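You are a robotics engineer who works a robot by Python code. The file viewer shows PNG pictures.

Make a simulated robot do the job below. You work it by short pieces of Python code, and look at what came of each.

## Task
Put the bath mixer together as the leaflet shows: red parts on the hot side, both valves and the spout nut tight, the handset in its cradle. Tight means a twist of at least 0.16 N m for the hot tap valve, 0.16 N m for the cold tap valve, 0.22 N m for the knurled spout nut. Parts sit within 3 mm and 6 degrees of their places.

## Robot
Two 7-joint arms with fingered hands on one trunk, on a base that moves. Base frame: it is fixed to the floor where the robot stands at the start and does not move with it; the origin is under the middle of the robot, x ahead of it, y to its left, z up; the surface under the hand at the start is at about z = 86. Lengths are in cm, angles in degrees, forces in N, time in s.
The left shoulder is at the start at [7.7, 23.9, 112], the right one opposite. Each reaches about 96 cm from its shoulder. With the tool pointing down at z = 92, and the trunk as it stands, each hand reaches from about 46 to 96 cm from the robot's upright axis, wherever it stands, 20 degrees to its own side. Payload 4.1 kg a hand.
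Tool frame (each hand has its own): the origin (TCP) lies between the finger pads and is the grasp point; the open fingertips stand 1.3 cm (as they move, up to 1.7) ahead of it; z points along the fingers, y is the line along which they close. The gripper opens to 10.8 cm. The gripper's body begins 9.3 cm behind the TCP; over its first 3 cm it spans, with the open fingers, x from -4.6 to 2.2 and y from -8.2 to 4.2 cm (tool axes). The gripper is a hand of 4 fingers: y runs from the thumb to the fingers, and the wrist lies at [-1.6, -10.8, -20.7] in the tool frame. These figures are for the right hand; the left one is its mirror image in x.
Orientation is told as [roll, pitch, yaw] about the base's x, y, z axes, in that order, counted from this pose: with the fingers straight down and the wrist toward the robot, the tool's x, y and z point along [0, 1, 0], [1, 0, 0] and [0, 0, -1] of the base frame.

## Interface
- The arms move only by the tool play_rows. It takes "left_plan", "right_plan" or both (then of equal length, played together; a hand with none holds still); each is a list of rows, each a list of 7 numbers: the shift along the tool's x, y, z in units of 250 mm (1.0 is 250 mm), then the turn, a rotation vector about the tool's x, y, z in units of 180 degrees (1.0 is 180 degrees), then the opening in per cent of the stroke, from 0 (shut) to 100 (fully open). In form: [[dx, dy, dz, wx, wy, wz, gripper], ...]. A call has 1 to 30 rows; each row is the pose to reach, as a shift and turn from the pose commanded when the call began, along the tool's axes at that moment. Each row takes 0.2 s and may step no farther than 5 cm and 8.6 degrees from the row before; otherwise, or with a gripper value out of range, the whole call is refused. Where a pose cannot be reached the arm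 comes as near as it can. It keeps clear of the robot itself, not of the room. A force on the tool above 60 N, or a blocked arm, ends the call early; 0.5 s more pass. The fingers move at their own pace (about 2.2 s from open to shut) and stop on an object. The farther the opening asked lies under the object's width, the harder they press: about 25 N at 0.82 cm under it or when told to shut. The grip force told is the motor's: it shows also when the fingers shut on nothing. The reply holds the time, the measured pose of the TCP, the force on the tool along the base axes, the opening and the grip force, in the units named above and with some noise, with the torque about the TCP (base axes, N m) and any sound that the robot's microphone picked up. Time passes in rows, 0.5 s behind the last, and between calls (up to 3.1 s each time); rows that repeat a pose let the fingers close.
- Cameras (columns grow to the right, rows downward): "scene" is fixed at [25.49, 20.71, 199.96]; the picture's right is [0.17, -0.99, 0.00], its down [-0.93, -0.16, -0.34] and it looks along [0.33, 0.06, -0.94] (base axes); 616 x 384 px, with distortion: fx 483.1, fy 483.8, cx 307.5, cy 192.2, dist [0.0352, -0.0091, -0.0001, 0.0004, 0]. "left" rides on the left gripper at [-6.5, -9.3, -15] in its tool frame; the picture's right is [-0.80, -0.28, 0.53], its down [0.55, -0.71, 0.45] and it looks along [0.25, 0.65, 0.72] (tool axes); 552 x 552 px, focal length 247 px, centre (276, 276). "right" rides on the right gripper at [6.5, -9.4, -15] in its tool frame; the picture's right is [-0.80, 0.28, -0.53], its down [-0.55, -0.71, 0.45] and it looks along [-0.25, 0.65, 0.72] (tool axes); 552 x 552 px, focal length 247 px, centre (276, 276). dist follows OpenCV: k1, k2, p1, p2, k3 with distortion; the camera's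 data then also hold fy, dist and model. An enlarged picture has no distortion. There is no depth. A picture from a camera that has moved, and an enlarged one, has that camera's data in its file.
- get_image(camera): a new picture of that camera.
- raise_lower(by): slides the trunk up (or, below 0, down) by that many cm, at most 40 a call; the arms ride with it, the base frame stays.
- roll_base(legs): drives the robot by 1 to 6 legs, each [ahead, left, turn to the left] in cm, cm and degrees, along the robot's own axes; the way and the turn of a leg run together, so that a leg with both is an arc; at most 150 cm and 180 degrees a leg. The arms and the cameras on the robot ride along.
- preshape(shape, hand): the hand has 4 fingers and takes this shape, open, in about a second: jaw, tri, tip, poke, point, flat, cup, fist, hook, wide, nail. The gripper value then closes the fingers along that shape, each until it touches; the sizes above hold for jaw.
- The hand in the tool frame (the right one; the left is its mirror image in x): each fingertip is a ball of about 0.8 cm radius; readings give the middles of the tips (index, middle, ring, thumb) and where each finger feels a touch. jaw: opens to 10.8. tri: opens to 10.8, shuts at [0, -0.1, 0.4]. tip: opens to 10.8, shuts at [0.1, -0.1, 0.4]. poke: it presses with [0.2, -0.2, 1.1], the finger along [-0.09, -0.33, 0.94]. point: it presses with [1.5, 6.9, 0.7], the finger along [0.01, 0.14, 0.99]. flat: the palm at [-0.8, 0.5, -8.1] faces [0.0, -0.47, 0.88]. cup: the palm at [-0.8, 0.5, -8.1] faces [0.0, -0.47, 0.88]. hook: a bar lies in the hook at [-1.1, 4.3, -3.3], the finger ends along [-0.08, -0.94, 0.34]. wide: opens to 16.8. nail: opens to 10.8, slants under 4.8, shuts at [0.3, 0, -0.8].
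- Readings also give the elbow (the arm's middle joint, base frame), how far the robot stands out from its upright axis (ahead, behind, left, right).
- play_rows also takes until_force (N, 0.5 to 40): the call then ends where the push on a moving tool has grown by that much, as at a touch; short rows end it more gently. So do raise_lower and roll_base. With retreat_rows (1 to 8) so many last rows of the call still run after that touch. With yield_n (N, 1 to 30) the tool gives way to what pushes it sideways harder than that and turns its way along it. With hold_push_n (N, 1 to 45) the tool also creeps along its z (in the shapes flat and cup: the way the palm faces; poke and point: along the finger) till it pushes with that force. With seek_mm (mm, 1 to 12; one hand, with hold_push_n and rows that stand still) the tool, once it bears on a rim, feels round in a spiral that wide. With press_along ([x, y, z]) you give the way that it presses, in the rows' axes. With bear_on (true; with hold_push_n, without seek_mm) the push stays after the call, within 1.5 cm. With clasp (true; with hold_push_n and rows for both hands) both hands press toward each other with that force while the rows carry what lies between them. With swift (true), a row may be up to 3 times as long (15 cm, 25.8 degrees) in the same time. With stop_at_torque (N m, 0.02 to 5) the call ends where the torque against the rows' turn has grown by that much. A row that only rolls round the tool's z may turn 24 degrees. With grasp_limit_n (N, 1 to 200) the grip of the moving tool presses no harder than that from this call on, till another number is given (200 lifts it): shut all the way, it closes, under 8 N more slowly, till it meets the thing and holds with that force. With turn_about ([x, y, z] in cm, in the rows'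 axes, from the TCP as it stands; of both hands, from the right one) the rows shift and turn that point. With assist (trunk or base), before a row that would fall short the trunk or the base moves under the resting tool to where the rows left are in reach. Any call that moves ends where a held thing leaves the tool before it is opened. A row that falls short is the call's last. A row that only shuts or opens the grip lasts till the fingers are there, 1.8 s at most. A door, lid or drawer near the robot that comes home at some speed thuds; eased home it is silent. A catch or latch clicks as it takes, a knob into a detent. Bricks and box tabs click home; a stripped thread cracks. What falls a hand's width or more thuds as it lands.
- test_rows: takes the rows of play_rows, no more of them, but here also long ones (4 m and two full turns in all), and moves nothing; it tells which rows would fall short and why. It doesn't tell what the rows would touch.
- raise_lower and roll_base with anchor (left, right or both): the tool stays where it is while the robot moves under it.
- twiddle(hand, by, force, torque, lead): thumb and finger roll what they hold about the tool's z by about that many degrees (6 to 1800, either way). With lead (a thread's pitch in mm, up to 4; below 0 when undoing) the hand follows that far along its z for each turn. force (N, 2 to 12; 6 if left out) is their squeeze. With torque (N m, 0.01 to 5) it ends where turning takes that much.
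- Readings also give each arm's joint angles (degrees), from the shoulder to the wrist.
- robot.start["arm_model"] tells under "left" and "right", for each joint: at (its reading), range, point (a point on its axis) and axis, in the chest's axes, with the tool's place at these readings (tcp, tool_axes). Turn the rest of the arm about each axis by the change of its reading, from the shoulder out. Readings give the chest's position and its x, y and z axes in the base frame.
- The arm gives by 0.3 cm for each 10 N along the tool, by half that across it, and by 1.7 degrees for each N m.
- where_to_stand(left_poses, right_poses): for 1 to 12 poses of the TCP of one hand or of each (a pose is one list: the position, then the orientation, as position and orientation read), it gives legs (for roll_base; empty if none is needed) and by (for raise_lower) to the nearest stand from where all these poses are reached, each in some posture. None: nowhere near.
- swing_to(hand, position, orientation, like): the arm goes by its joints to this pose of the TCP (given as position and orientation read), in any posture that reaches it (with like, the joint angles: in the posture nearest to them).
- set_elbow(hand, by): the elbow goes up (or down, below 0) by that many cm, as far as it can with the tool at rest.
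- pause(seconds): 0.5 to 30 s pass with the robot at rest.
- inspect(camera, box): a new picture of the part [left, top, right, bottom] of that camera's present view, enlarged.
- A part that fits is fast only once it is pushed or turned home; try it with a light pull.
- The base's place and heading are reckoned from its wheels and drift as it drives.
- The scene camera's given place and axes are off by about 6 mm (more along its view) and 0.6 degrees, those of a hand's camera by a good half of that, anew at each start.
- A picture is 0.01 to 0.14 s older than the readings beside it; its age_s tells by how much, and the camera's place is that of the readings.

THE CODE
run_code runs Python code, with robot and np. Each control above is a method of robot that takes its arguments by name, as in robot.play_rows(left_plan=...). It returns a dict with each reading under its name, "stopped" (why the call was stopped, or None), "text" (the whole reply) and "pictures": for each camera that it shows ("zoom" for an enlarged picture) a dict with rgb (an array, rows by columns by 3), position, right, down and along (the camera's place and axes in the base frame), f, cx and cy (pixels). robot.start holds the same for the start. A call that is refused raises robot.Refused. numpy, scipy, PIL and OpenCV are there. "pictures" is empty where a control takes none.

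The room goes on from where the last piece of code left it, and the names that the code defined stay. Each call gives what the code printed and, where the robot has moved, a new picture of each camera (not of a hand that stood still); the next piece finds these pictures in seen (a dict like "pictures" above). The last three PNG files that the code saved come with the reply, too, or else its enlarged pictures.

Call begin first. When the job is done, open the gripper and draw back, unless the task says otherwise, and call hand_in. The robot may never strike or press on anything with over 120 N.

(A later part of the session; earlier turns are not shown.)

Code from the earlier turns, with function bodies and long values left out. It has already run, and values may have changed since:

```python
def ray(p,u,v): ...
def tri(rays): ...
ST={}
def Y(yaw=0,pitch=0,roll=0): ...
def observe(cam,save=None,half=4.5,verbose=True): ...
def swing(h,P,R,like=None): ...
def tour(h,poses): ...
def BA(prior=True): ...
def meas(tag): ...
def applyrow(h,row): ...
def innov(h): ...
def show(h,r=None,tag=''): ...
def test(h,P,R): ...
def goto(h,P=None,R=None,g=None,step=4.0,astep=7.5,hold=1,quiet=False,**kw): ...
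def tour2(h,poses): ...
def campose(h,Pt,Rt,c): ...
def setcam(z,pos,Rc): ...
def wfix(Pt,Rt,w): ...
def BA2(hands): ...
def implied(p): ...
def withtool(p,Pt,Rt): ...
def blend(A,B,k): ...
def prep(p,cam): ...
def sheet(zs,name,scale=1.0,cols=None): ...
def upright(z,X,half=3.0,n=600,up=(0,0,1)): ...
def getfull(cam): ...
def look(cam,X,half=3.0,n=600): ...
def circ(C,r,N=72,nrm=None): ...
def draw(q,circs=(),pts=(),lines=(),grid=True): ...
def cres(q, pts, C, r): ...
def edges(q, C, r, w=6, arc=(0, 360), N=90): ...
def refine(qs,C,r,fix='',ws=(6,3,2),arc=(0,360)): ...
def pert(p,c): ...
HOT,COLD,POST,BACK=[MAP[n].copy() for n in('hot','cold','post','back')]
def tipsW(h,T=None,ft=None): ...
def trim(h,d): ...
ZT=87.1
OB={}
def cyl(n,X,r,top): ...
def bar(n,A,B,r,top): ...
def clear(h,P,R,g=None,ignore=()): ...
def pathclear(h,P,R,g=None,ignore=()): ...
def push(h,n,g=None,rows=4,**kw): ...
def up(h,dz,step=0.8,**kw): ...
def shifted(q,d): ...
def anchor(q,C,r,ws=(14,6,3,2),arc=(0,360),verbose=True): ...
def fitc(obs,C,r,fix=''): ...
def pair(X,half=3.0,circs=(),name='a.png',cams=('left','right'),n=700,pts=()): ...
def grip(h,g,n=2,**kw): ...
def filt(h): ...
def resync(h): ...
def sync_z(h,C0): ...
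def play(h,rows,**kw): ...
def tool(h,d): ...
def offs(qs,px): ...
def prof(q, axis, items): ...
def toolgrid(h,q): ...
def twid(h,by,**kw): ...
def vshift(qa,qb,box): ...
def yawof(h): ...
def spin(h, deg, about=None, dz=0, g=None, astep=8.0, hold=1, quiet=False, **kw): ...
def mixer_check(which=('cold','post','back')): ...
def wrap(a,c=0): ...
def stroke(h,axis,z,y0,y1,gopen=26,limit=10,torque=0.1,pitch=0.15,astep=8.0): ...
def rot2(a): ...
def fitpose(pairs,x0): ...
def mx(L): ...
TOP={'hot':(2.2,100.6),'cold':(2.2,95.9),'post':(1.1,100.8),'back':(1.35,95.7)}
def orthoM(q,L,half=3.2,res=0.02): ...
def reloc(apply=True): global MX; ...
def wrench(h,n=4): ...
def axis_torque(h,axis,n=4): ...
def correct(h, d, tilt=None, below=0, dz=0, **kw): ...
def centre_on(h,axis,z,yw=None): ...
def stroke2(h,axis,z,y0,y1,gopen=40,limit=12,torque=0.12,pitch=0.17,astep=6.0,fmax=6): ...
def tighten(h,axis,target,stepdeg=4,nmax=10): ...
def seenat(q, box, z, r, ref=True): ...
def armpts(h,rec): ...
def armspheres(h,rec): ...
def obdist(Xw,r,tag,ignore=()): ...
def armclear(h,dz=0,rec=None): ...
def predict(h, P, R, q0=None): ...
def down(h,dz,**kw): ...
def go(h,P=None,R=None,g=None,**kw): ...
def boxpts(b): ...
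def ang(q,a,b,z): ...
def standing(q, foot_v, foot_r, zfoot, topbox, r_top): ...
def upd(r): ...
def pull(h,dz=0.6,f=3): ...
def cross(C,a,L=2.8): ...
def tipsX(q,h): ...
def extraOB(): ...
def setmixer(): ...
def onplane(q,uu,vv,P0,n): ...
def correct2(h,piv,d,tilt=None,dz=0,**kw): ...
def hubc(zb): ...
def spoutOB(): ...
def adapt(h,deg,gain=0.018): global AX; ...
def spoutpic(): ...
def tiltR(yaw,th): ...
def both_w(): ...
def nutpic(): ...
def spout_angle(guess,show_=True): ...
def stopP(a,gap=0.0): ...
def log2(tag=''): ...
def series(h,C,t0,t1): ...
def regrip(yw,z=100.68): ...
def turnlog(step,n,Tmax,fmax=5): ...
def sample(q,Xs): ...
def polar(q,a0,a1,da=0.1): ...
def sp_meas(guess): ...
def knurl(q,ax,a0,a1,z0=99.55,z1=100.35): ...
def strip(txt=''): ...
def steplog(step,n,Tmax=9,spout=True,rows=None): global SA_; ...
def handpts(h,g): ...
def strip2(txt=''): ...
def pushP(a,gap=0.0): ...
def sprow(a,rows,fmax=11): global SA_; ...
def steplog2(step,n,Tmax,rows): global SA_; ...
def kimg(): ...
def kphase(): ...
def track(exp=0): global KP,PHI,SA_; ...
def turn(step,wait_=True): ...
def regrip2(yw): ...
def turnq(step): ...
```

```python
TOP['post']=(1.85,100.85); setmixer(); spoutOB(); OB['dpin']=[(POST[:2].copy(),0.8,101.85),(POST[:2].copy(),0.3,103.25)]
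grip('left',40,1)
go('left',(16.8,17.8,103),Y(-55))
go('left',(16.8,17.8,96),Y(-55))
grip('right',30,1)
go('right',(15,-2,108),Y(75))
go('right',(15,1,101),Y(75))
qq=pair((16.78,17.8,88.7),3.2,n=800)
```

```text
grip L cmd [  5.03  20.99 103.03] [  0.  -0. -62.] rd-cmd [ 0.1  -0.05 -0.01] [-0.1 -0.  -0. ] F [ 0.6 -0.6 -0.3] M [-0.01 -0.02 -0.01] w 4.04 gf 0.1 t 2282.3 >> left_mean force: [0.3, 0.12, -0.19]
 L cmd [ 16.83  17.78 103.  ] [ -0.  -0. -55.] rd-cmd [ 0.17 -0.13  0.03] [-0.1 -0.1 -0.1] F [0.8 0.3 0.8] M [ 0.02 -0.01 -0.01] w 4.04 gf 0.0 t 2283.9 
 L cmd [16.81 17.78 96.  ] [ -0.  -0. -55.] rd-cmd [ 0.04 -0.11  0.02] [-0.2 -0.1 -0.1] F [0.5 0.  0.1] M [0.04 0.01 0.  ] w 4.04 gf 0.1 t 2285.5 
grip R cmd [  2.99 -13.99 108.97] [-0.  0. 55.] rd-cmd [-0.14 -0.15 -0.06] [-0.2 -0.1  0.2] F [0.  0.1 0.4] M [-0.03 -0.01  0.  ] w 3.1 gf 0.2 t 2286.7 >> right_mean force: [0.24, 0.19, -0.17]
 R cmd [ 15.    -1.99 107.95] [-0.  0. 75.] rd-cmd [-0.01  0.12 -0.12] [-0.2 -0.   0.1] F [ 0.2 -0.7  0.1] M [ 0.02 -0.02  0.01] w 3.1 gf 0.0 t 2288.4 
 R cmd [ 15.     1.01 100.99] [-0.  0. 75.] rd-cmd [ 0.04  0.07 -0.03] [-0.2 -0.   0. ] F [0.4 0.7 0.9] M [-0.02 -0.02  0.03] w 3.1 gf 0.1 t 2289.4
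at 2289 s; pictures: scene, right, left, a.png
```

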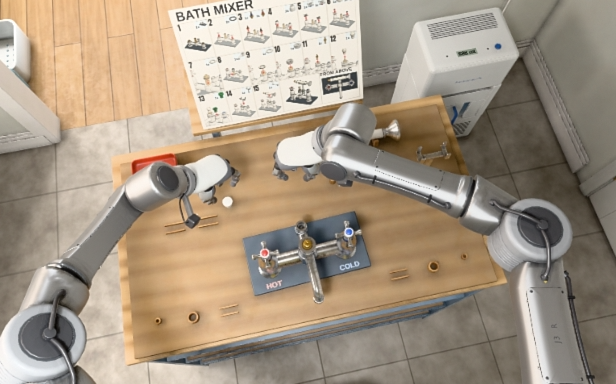

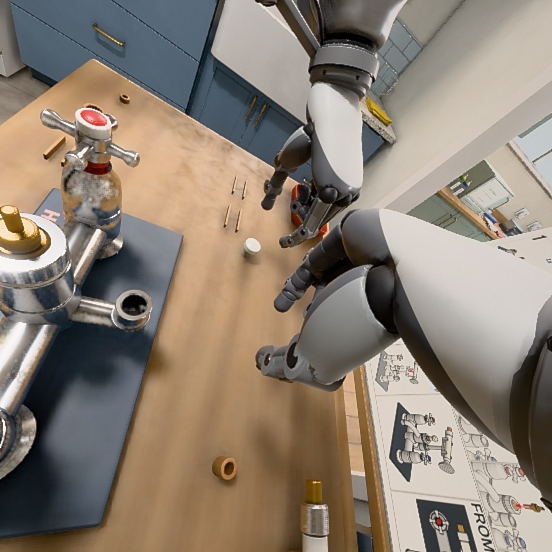

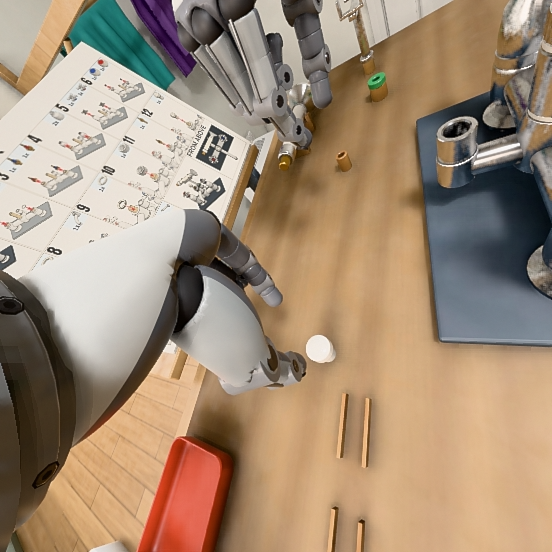

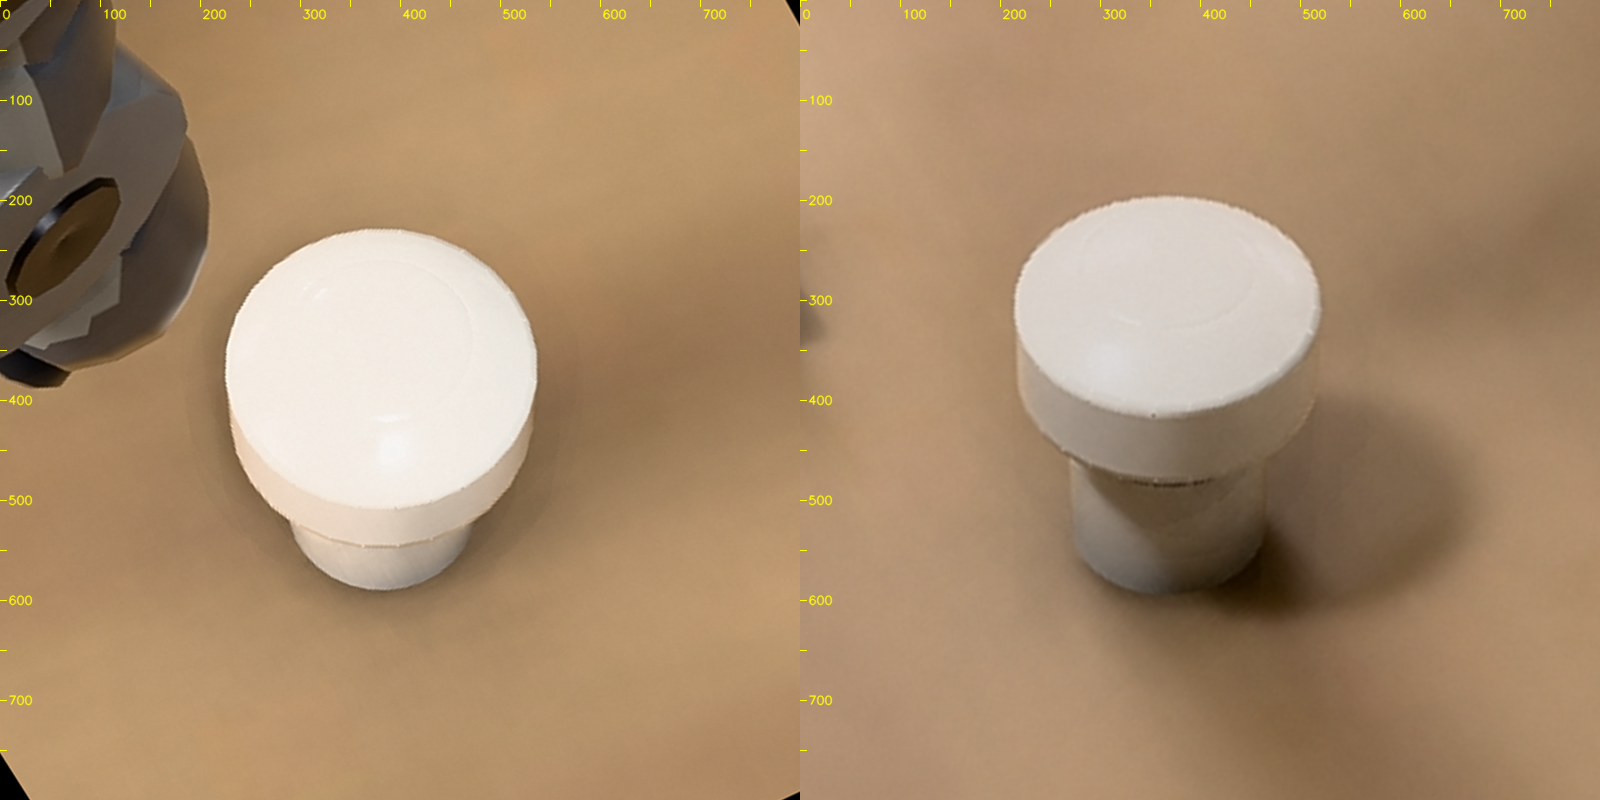

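```python
xl=standing(qq[0],589,0.8,ZT,(225,538,229,507),1.2); xr=standing(qq[1],594,0.8,ZT,(214,521,197,416),1.2); print(xl,xr)
prof(qq[0],xl,{'foot':(289,475,589),'rim bottom':(230,534,546),'rim top':(225,538,507)})
prof(qq[1],xr,{'foot':(271,465,594),'rim bottom':(217,518,482),'rim top':(214,521,416),'flat':(277,458,329)})
print(tri([ray(qq[0],381.5,368),ray(qq[1],367.5,306)]))
```

```text
[16.68 17.99 89.62] [16.61 18.04 89.62]
   foot z 87.07 r 0.785
   rim bottom z 88.90 r 1.204
   rim top z 89.63 r 1.207
   foot z 87.10 r 0.802
   rim bottom z 88.86 r 1.203
   rim top z 89.61 r 1.210
   flat z 90.05 r 0.708
(array([16.62, 18.  , 89.65]), [0.02316039860056571, 0.02316039860057051])
at 2289 s; pictures: none, as the robot has not moved
```

```python
KN=np.array([16.67,17.99,89.25])
grip('left',33,1)
centre_on('left',KN,92.6)
down('left',92.6-89.66,step=0.3,until=2.5)
print(ST['left_fingertips'])
qq=pair(KN,3.5,n=800)
```

```text
grip L cmd [16.81 17.78 96.  ] [ -0.  -0. -55.] rd-cmd [ 0.   -0.05 -0.04] [-0.2 -0.  -0.1] F [-0.4 -0.1 -0.5] M [-0.01 -0.04  0.  ] w 3.41 gf 0.0 t 2290.4 >> left_mean force: [0.19, -0.14, 0.01]
down L cmd [16.73 17.96 89.65] [ -0.  -0. -55.] rd-cmd [-0.02  0.01 -0.  ] [-0.2 -0.  -0.1] F [ 0.1  0.1 -0.3] M [ 0.01 -0.    0.02] w 3.4 gf 0.0 t 2293.8 >> left_mean force: [-0.03, 0.05, 0.12]
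[[0.03, 2.64, 0.49], [0.89, -0.42, -5.09], [2.69, -0.83, -5.95], [0.25, -2.57, 0.26]]
at 2294 s; pictures: scene, left, a.png
```

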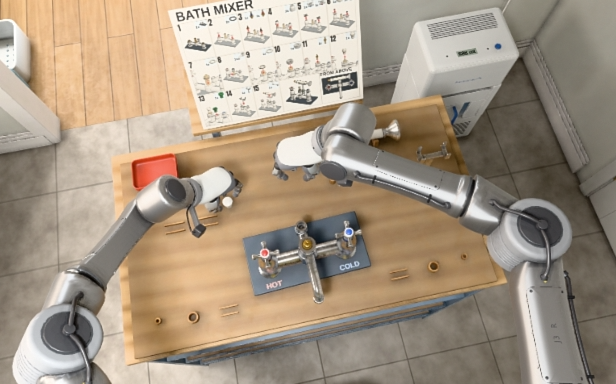

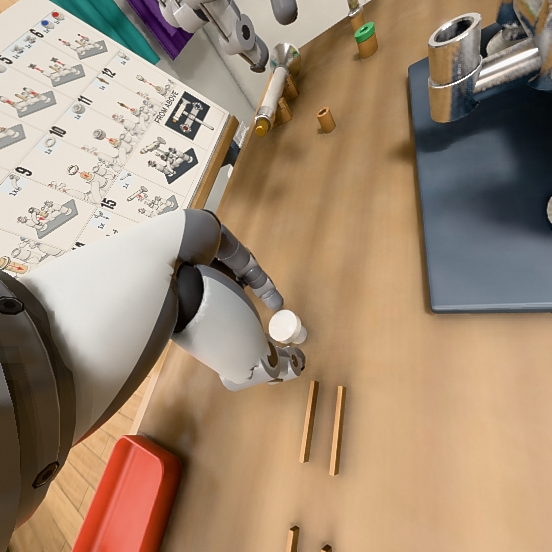

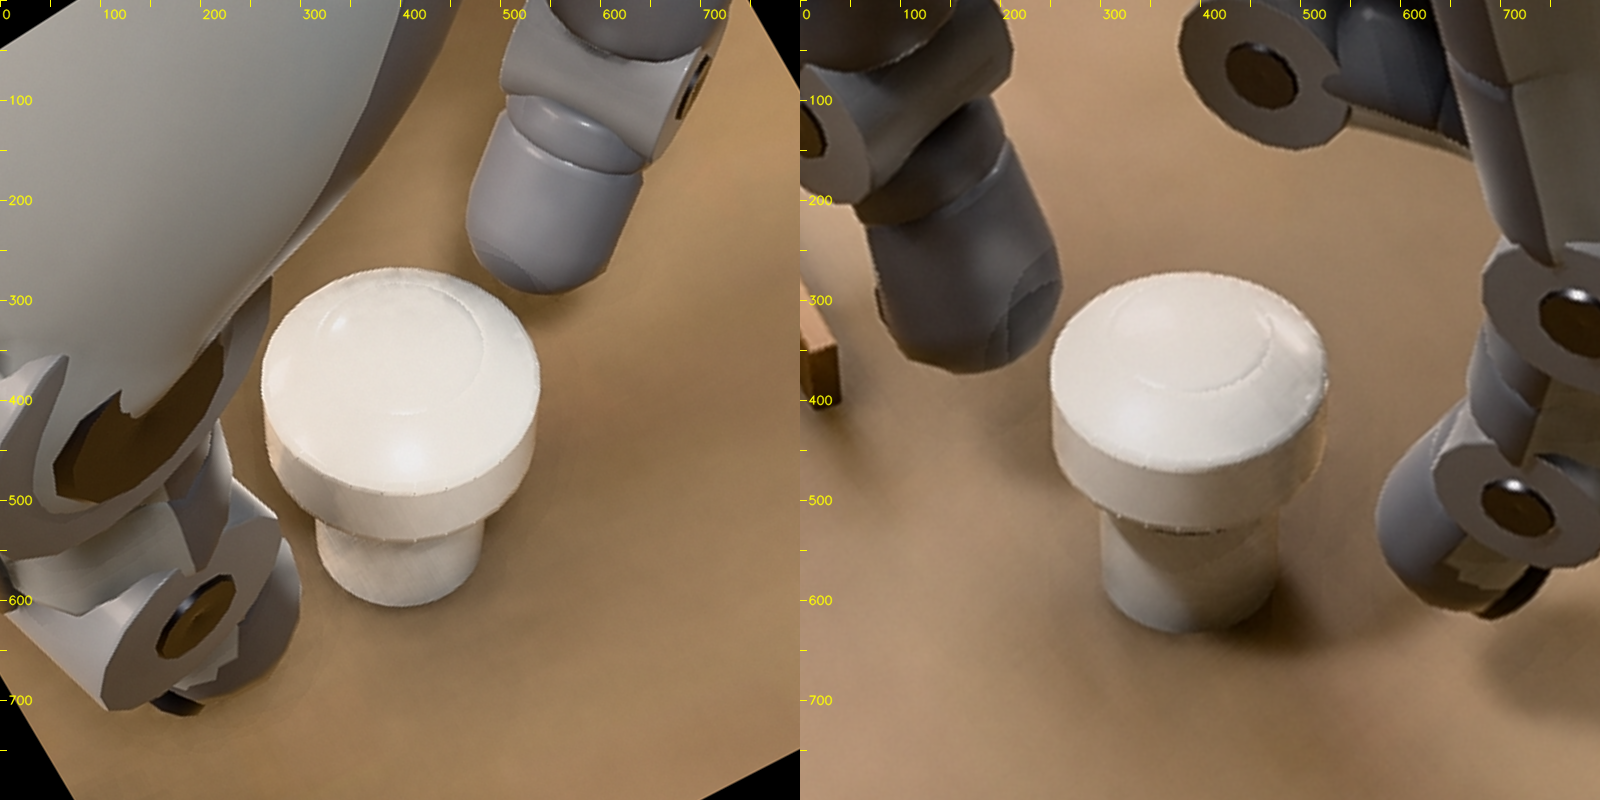

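```python
correct('left',np.array([0.11,-0.01,0]),dz=-0.02)
grip('left',0,3,grasp_limit_n=6)
grip('left',0,2,grasp_limit_n=10)
up('left',1.5,step=0.4)
del OB['knob']
qq=pair(KN+[0,0,1.2],3.5,n=800)
```

```text
L cmd [16.62 17.97 89.63] [ -0.  -0. -55.] rd-cmd [-0.05 -0.17 -0.06] [-0.1 -0.1 -0.1] F [ 0.2  0.  -0.7] M [-0.01 -0.01  0.01] w 3.4 gf 0.2 t 2295.2 >> left_mean force: [0.14, -0.24, 0.09]
grip L cmd [16.62 17.97 89.63] [ -0.  -0. -55.] rd-cmd [-0.04 -0.01 -0.03] [-0.1 -0.1 -0.1] F [ 0.   0.3 -0.5] M [-0.01 -0.01 -0.02] w 1.97 gf 6.1 t 2297.1 >> left_mean force: [0.06, 0.04, 0.0] | left_touch: [[-0.11, 1.13, 0.41], -, -, [0.06, -1.34, 0.33]]
grip L cmd [16.62 17.97 89.63] [ -0.  -0. -55.] rd-cmd [-0.04 -0.01 -0.03] [-0.2 -0.  -0.1] F [ 0.1 -0.3 -0.4] M [-0.03  0.04  0.03] w 1.65 gf 10.1 t 2298.0 >> left_mean force: [0.16, 0.25, 0.03] | left_touch: [[0.07, 1.18, 0.55], -, -, [0.12, -1.2, 0.33]]
 L cmd [16.62 17.97 91.13] [ -0.  -0. -55.] rd-cmd [ 0.01 -0.   -0.09] [-0.2 -0.  -0.1] F [ 0.4 -0.4 -0.2] M [ 0.01 -0.    0.  ] w 1.58 gf 9.7 t 2299.5 >> left_touch: [[-0.04, 1.23, 0.47], -, -, [0.09, -1.28, 0.3]]
at 2300 s; pictures: scene, left, a.png
```

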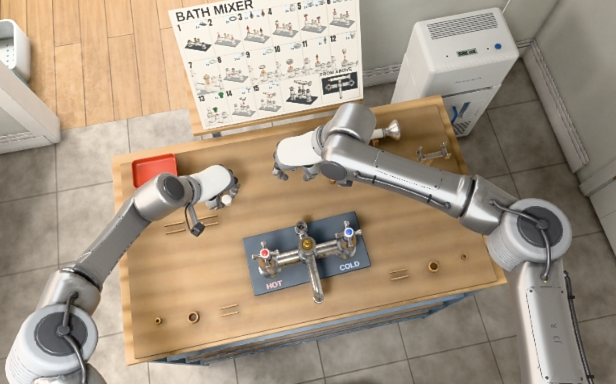

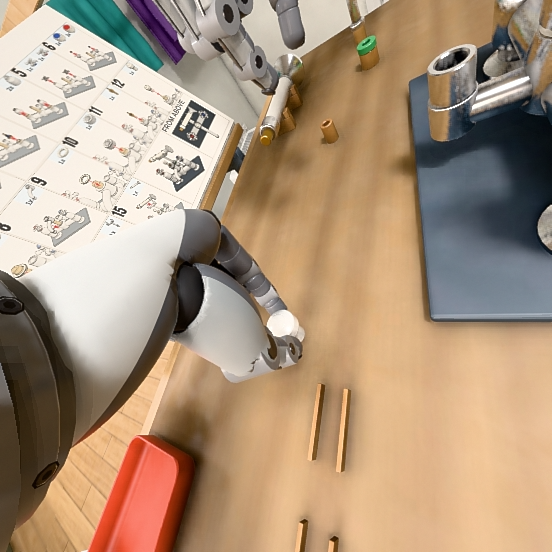

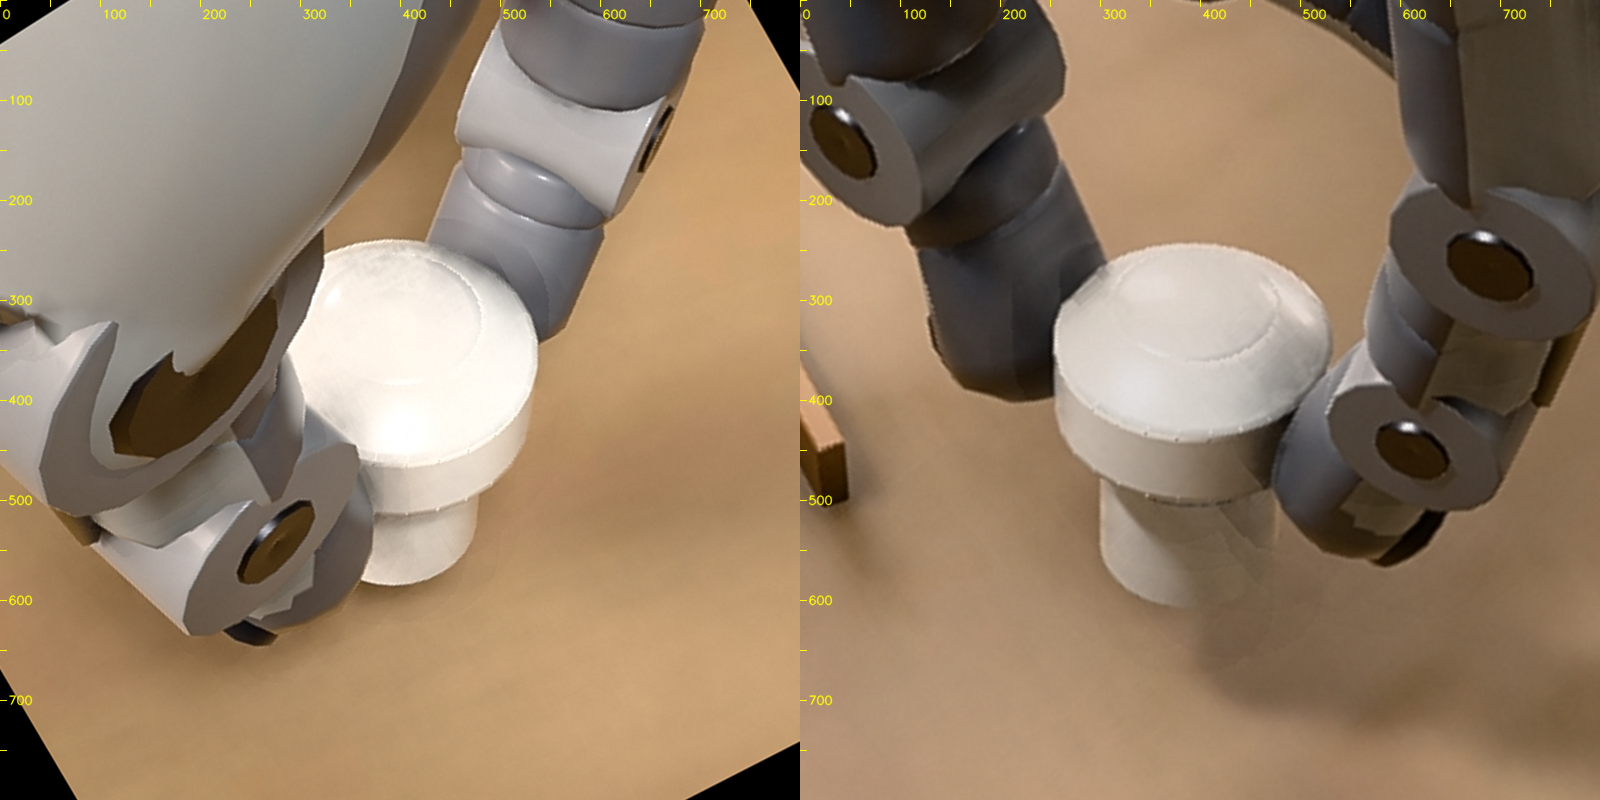

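```python
go('right',(15,-3,108),Y(70)); go('right',(5,-19,108),Y(60)); go('right',(5,-19,101),Y(60))
go('left',(16.6,17.9,109.5),Y(-55))
go('left',(-0.5,1.6,109.5),Y(-50))
go('left',(-0.5,1.6,106.3),Y(-50),step=1.0)
qq=pair((-0.48,1.56,103.6),3.4,n=800)
```

```text
R cmd [ 15.  -3. 108.] [-0.  0. 70.] rd-cmd [ 0.    0.01 -0.01] [-0.1 -0.1  0.1] F [-0.4  0.7  0. ] M [ 0.02  0.03 -0.01] w 3.1 gf 0.1 t 2301.0 >> left_touch: [[-0.1, 1.1, 0.4], -, -, [0.09, -1.19, 0.37]]
 R cmd [  4.98 -19.01 108.  ] [-0. -0. 60.] rd-cmd [-0.21 -0.12 -0.02] [ 0.1 -0.  -0.1] F [ 0.3 -0.4  0.6] M [ 0.02 -0.02  0.03] w 3.12 gf 0.1 t 2302.7 >> left_touch: [[-0.11, 1.02, 0.33], -, -, [0.11, -1.24, 0.27]]
 R cmd [  4.98 -19.01 100.99] [ 0. -0. 60.] rd-cmd [-0.18 -0.06 -0.06] [ 0.1 -0.   0. ] F [0.4 0.  0.2] M [ 0.   -0.02 -0.02] w 3.12 gf 0.0 t 2303.7 >> left_touch: [[-0.11, 1.09, 0.4], -, -, [0.05, -1.18, 0.35]]
 L cmd [ 16.6   17.89 109.49] [ -0.  -0. -55.] rd-cmd [ 0.01 -0.11 -0.07] [-0.1 -0.1 -0.1] F [ 0.2  0.2 -0.2] M [0.   0.01 0.01] w 1.73 gf 9.8 t 2305.9 >> left_touch: [[0.04, 1.23, 0.36], -, -, [0.02, -1.27, 0.28]]
 L cmd [ -0.5    1.59 109.51] [  0.   0. -50.] rd-cmd [-0.   -0.09  0.11] [0.1 0.1 0. ] F [0.3 0.1 0. ] M [-0.04 -0.01  0.01] w 1.77 gf 9.9 t 2307.7 >> left_touch: [[-0.02, 1.18, 0.37], -, -, [0.14, -1.23, 0.36]]
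 L cmd [ -0.5    1.58 106.29] [  0.   0. -50.] rd-cmd [-0.01 -0.14 -0.09] [ 0.1  0.1 -0.1] F [-0.6  0.3 -0.2] M [-0.02 -0.02 -0.01] w 1.77 gf 10.2 t 2309.0 >> left_touch: [[-0.02, 1.24, 0.38], -, -, [0.14, -1.24, 0.33]]
at 2309 s; pictures: scene, right, left, a.png
```

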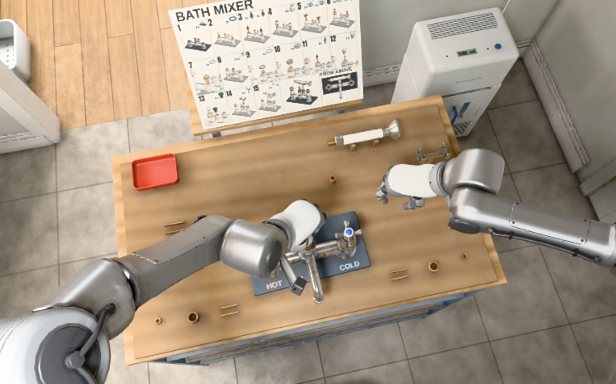

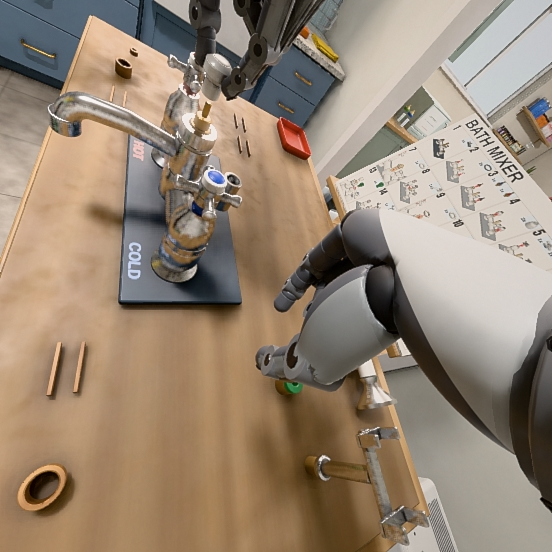

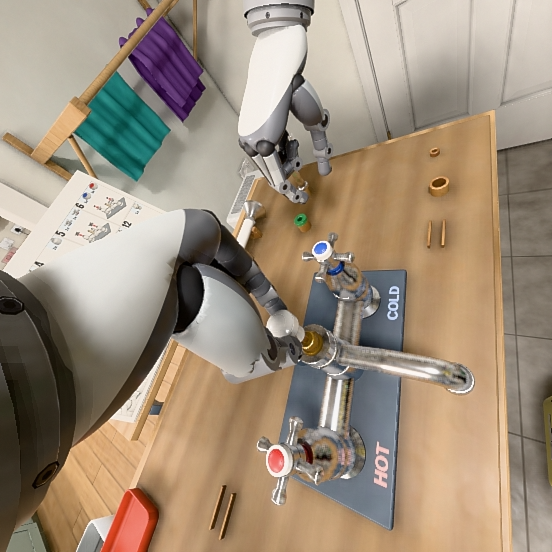

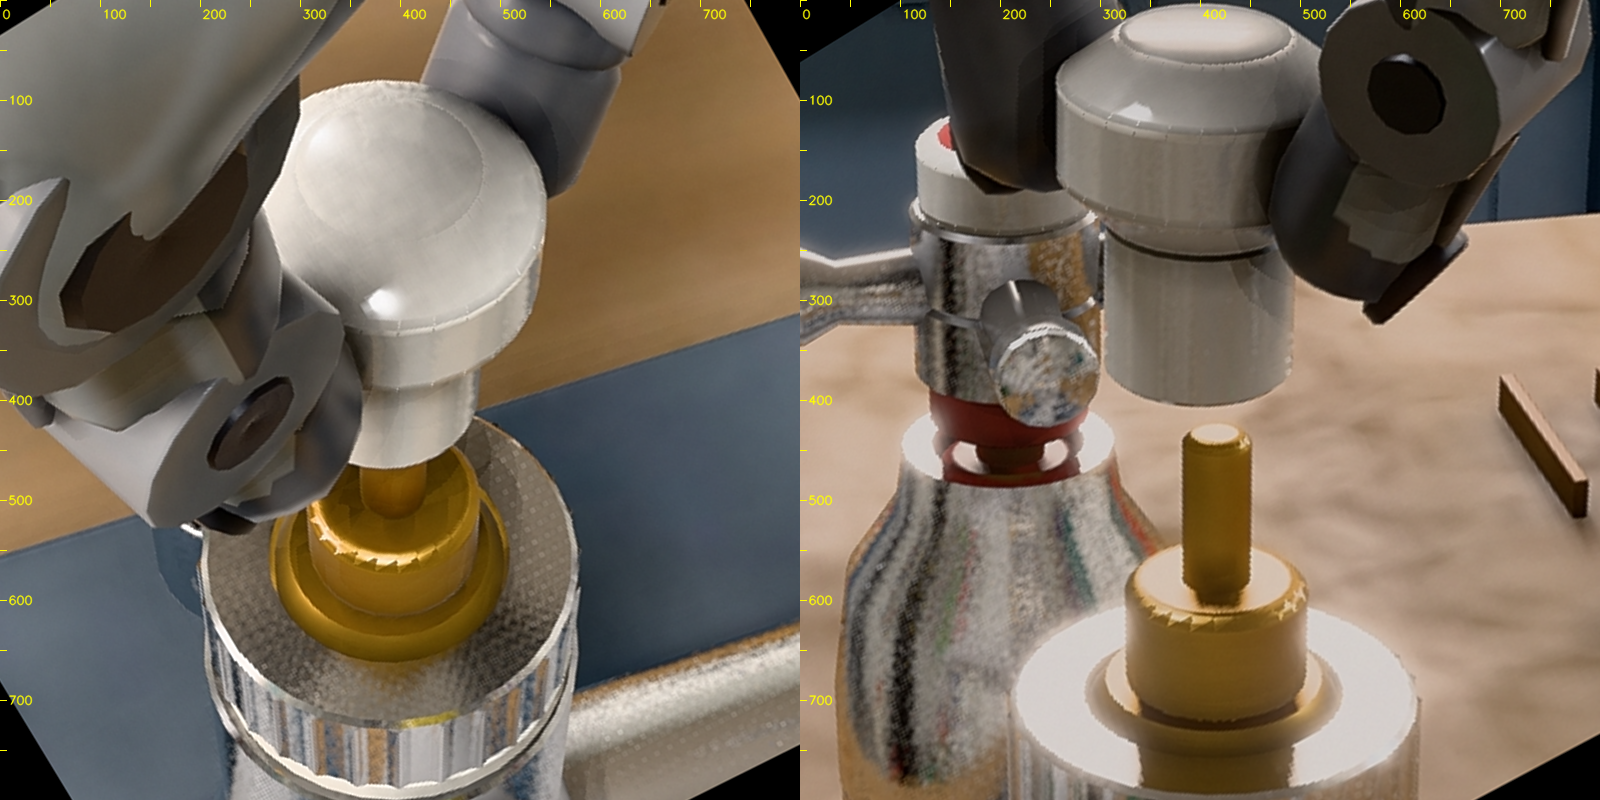

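```python
d=offs(qq,[-10.5,-19.5]); t=offs(qq,[6,8.5])/2.95; print(d,t)
correct('left',d,t,below=2.53,dz=-0.25)
qq=pair((-0.48,1.56,103.6),3.4,n=800)
```

```text
[-0.14  0.13  0.  ] [ 0.02 -0.02  0.  ]
 L cmd [ -0.41   1.51 106.04] [ -0.   -1.8 -50. ] rd-cmd [-0.07 -0.03  0.03] [ 0.2  0.  -0.1] F [ 0.1 -0.1 -0.8] M [ 0.   -0.02 -0.02] w 1.77 gf 10.1 t 2309.9 >> left_mean force: [-0.14, -0.26, 0.28] | left_touch: [[-0.03, 1.23, 0.43], -, -, [0.06, -1.18, 0.24]]
at 2310 s; pictures: scene, a.png
```

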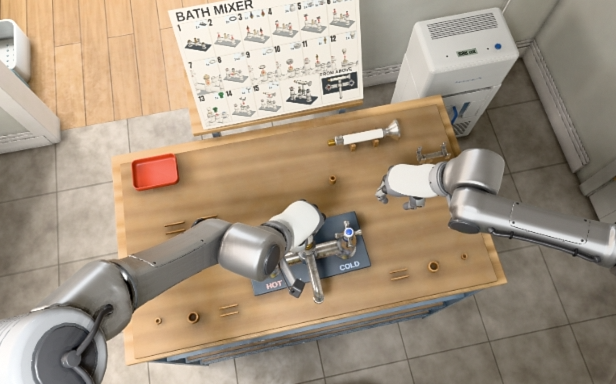

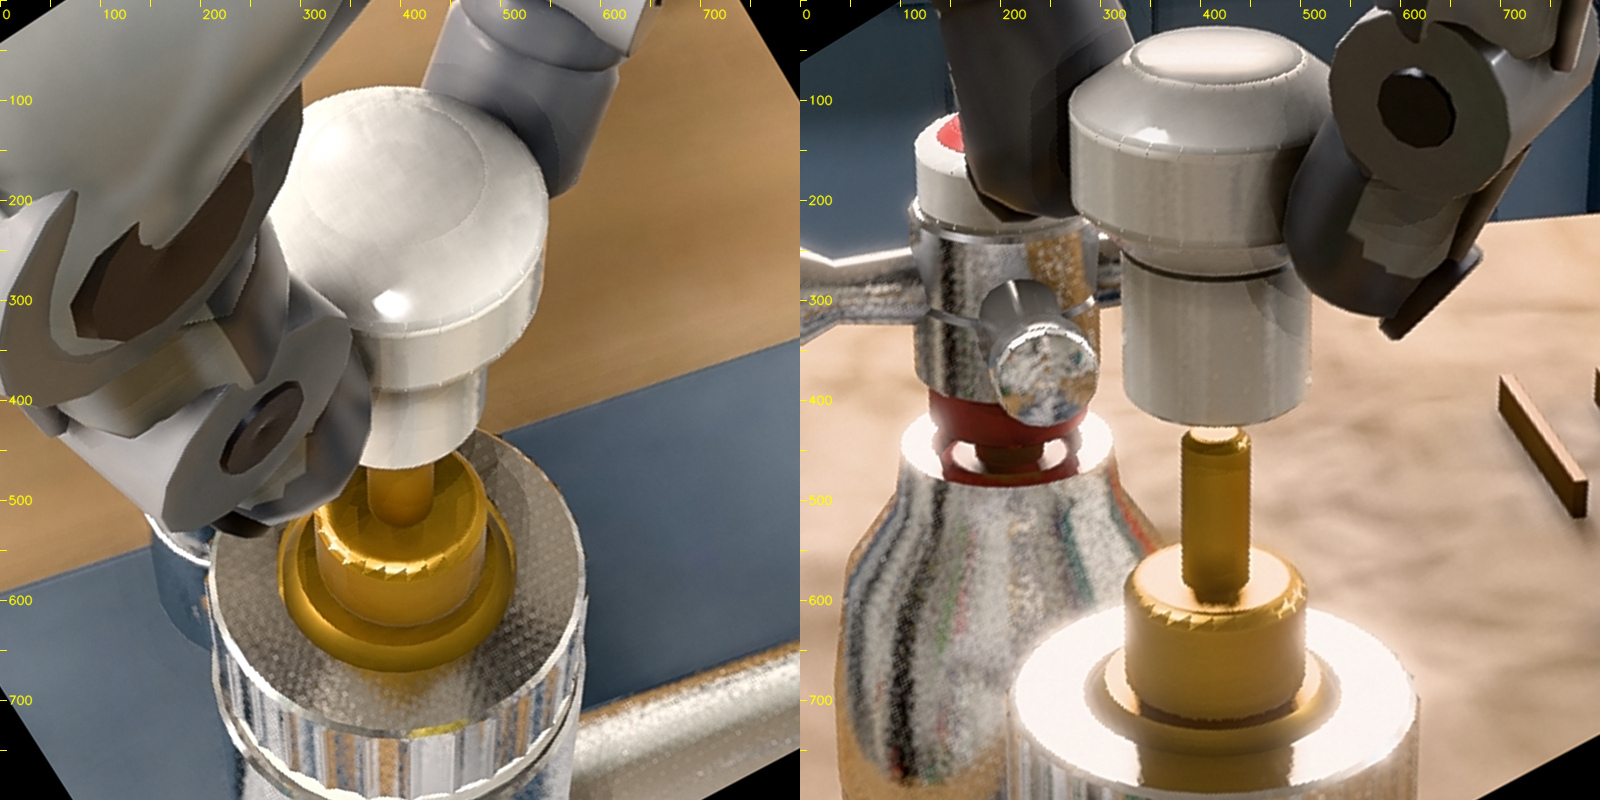

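```python
d=offs(qq,[-8,1]); print(d)
correct('left',d)
down('left',1.9,step=0.08,until=2.5)
qq=pair((-0.48,1.56,102.8),3.4,n=800)
```

```text
[0.02 0.06 0.  ]
 L cmd [ -0.43   1.45 106.04] [ -0.   -1.8 -50. ] rd-cmd [-0.02 -0.03  0.04] [0.3 0.1 0. ] F [ 0.7 -0.2 -0.6] M [-0.    0.02  0.  ] w 1.77 gf 10.4 t 2310.6 >> left_mean force: [-0.25, 0.2, -0.45] | left_touch: [[0.03, 1.28, 0.35], -, -, [0.11, -1.22, 0.33]]
down L cmd [ -0.43   1.45 104.14] [ -0.   -1.8 -50. ] rd-cmd [ 0.16 -0.1   0.07] [ 0.1  0.1 -0.1] F [ 1.  -0.6  2.5] M [-0.05  0.02 -0.03] w 1.74 gf 10.4 t 2316.0 >> left_mean force: [0.37, 0.17, 1.54] | left_touch: [[0.05, 1.2, 0.44], -, -, [0.08, -1.16, 0.29]]
at 2316 s; pictures: scene, left, a.png
```

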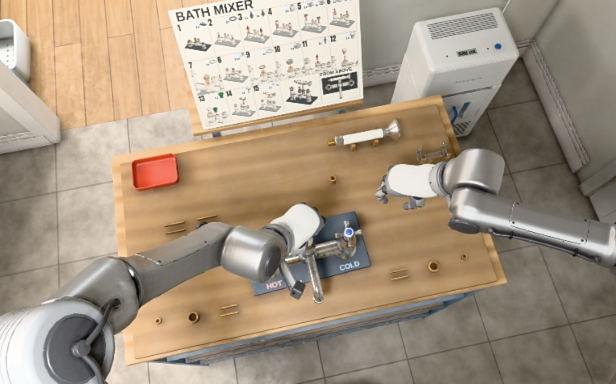

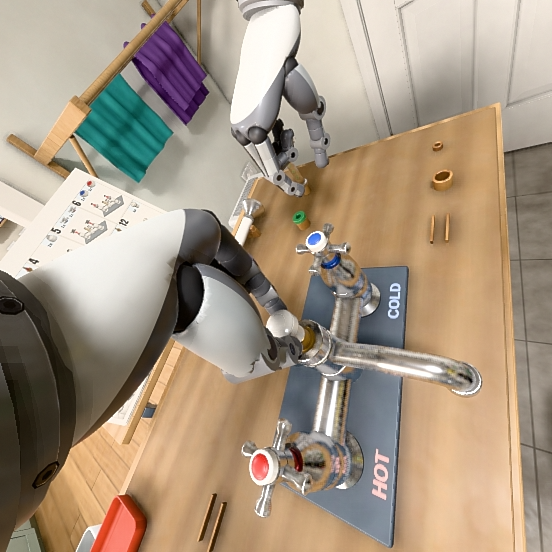

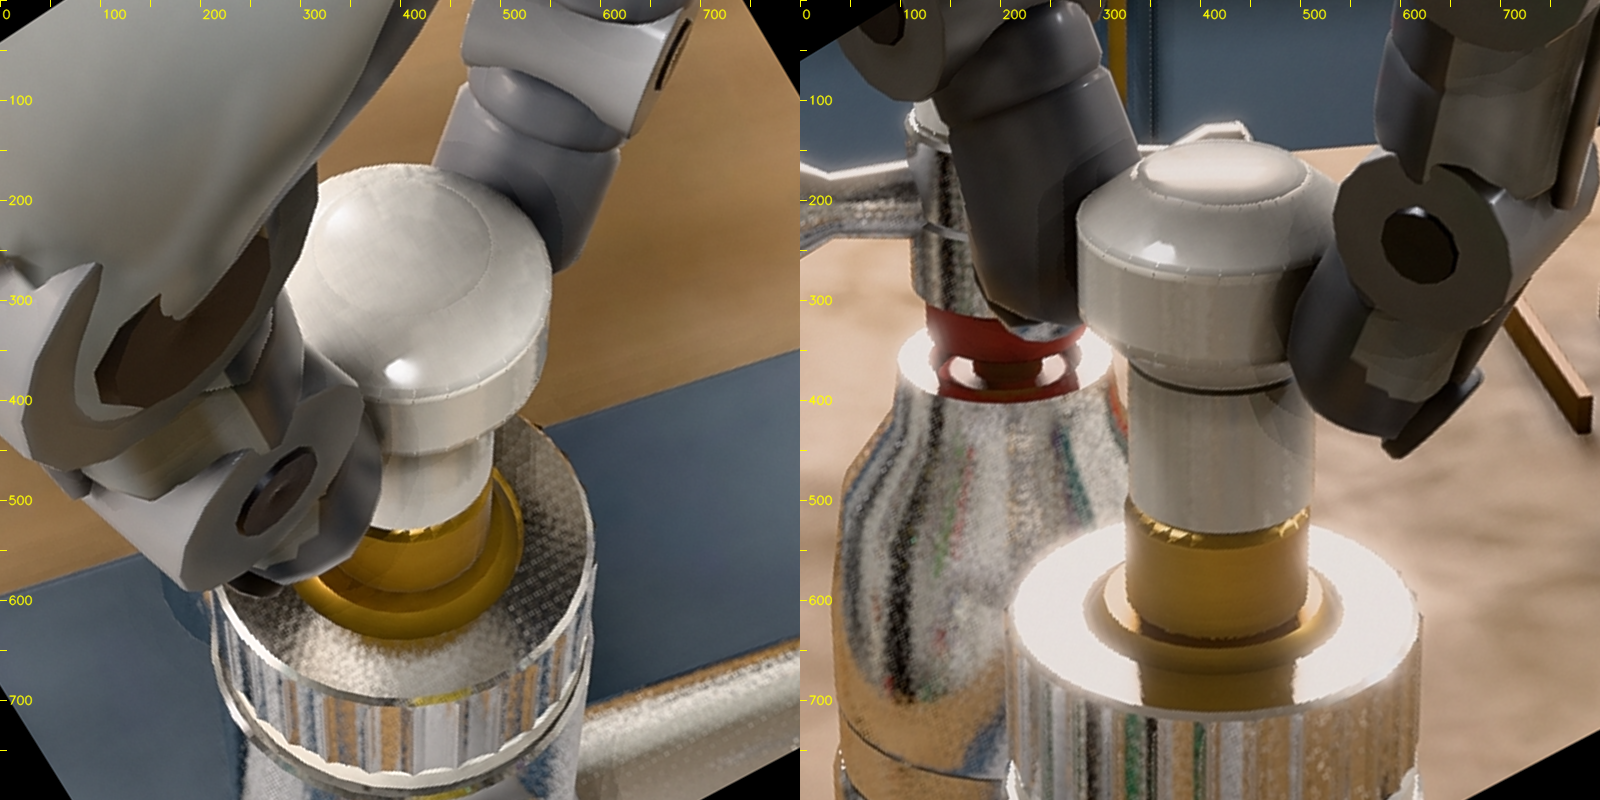

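```python
grip('left',0,1,grasp_limit_n=14)
push('left',8,rows=10)
qq=pair((-0.48,1.56,102.8),3.4,n=800)
```

```text
grip L cmd [ -0.43   1.45 104.14] [ -0.   -1.8 -50. ] rd-cmd [ 0.16 -0.08  0.07] [ 0.2  0.  -0.1] F [-0.3 -0.4  1.3] M [-0.02 -0.02 -0.01] w 1.73 gf 14.2 t 2316.6 >> left_mean force: [0.46, 0.29, 1.95] | left_touch: [[-0.17, 1.18, 0.39], -, -, [-0.03, -1.2, 0.34]]
push L cmd [ -0.43   1.45 104.28] [ -0.   -1.8 -50. ] rd-cmd [ 0.01 -0.06  0.  ] [ 0.2 -0.1 -0.2] F [0.  0.9 8.5] M [-0.01  0.    0.01] w 1.73 gf 14.6 t 2319.1 >> left_mean force: [-0.38, 1.4, 6.96] | left_touch: [[0.0, 1.18, 0.38], -, -, [0.15, -1.14, 0.23]]
at 2319 s; pictures: scene, a.png
```

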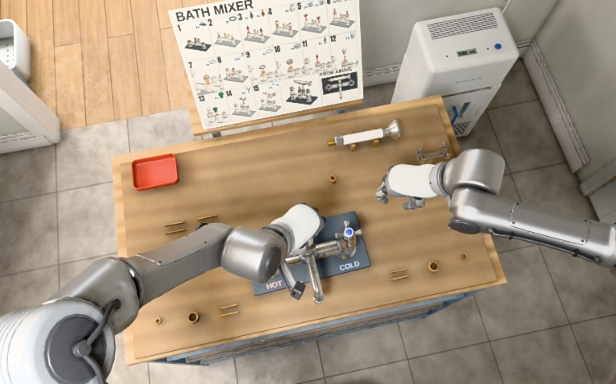

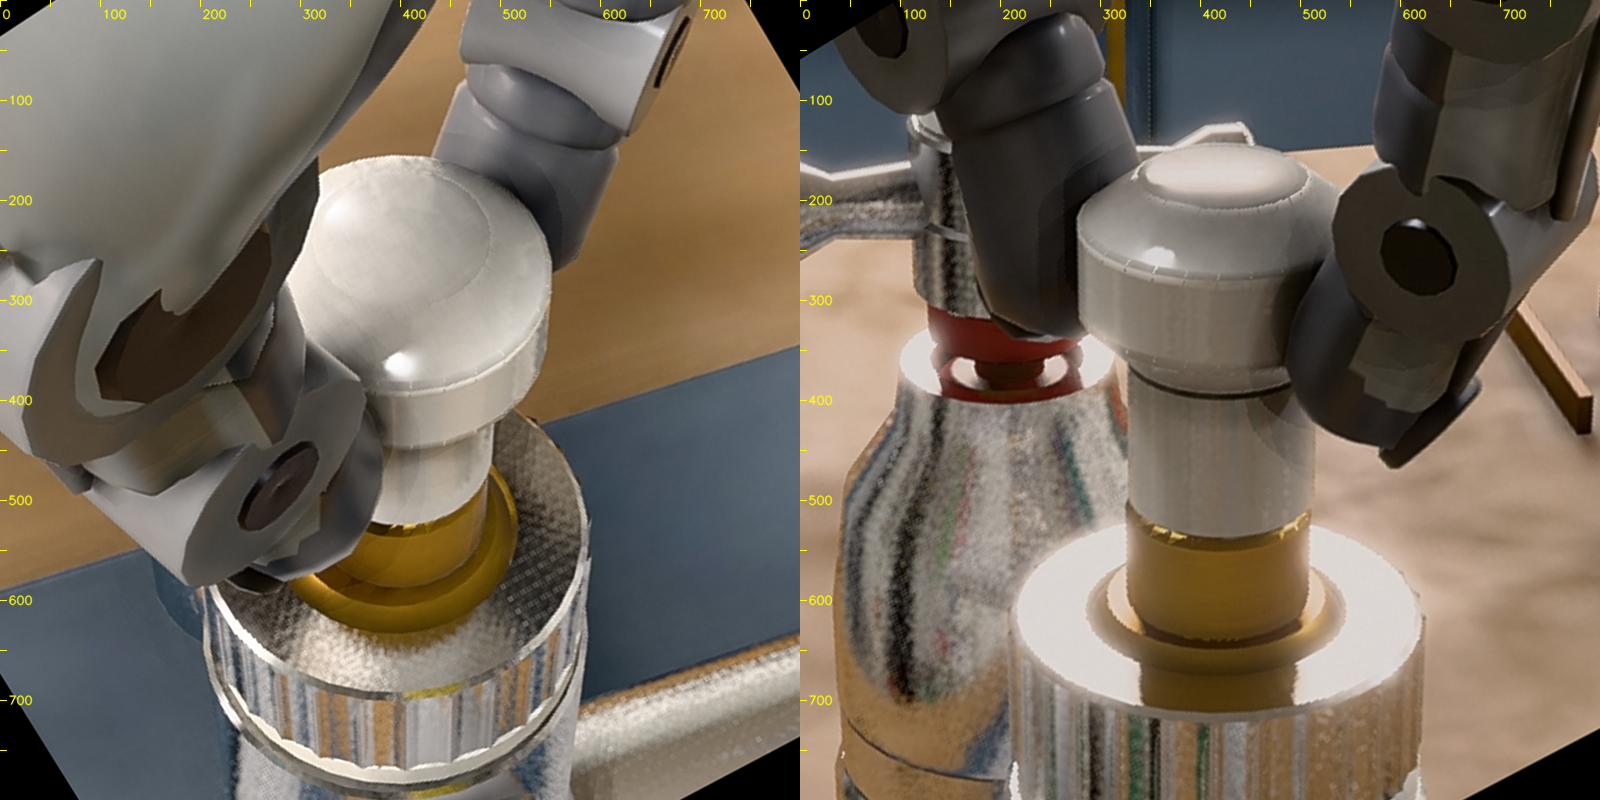

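```python
print(wrench('left',3))
pull('left',0.55,3)
qq=pair((-0.48,1.56,102.8),3.4,n=800)
```

```text
(array([-0.32,  0.12,  7.77]), array([ 0.02,  0.01, -0.02]))
pull L cmd [ -0.43   1.45 104.83] [ -0.   -1.8 -50. ] rd-cmd [ 0.09 -0.03 -0.45] [ 0.3  0.2 -0.1] F [ 0.2 -0.2 -0.3] M [ 0.02 -0.02  0.01] w 1.74 gf 13.5 t 2323.1 >> left_mean force: [-0.14, 0.11, -0.39] | left_touch: [[-0.05, 1.15, 0.42], -, -, [0.11, -1.14, 0.35]]
at 2323 s; pictures: scene, a.png
```

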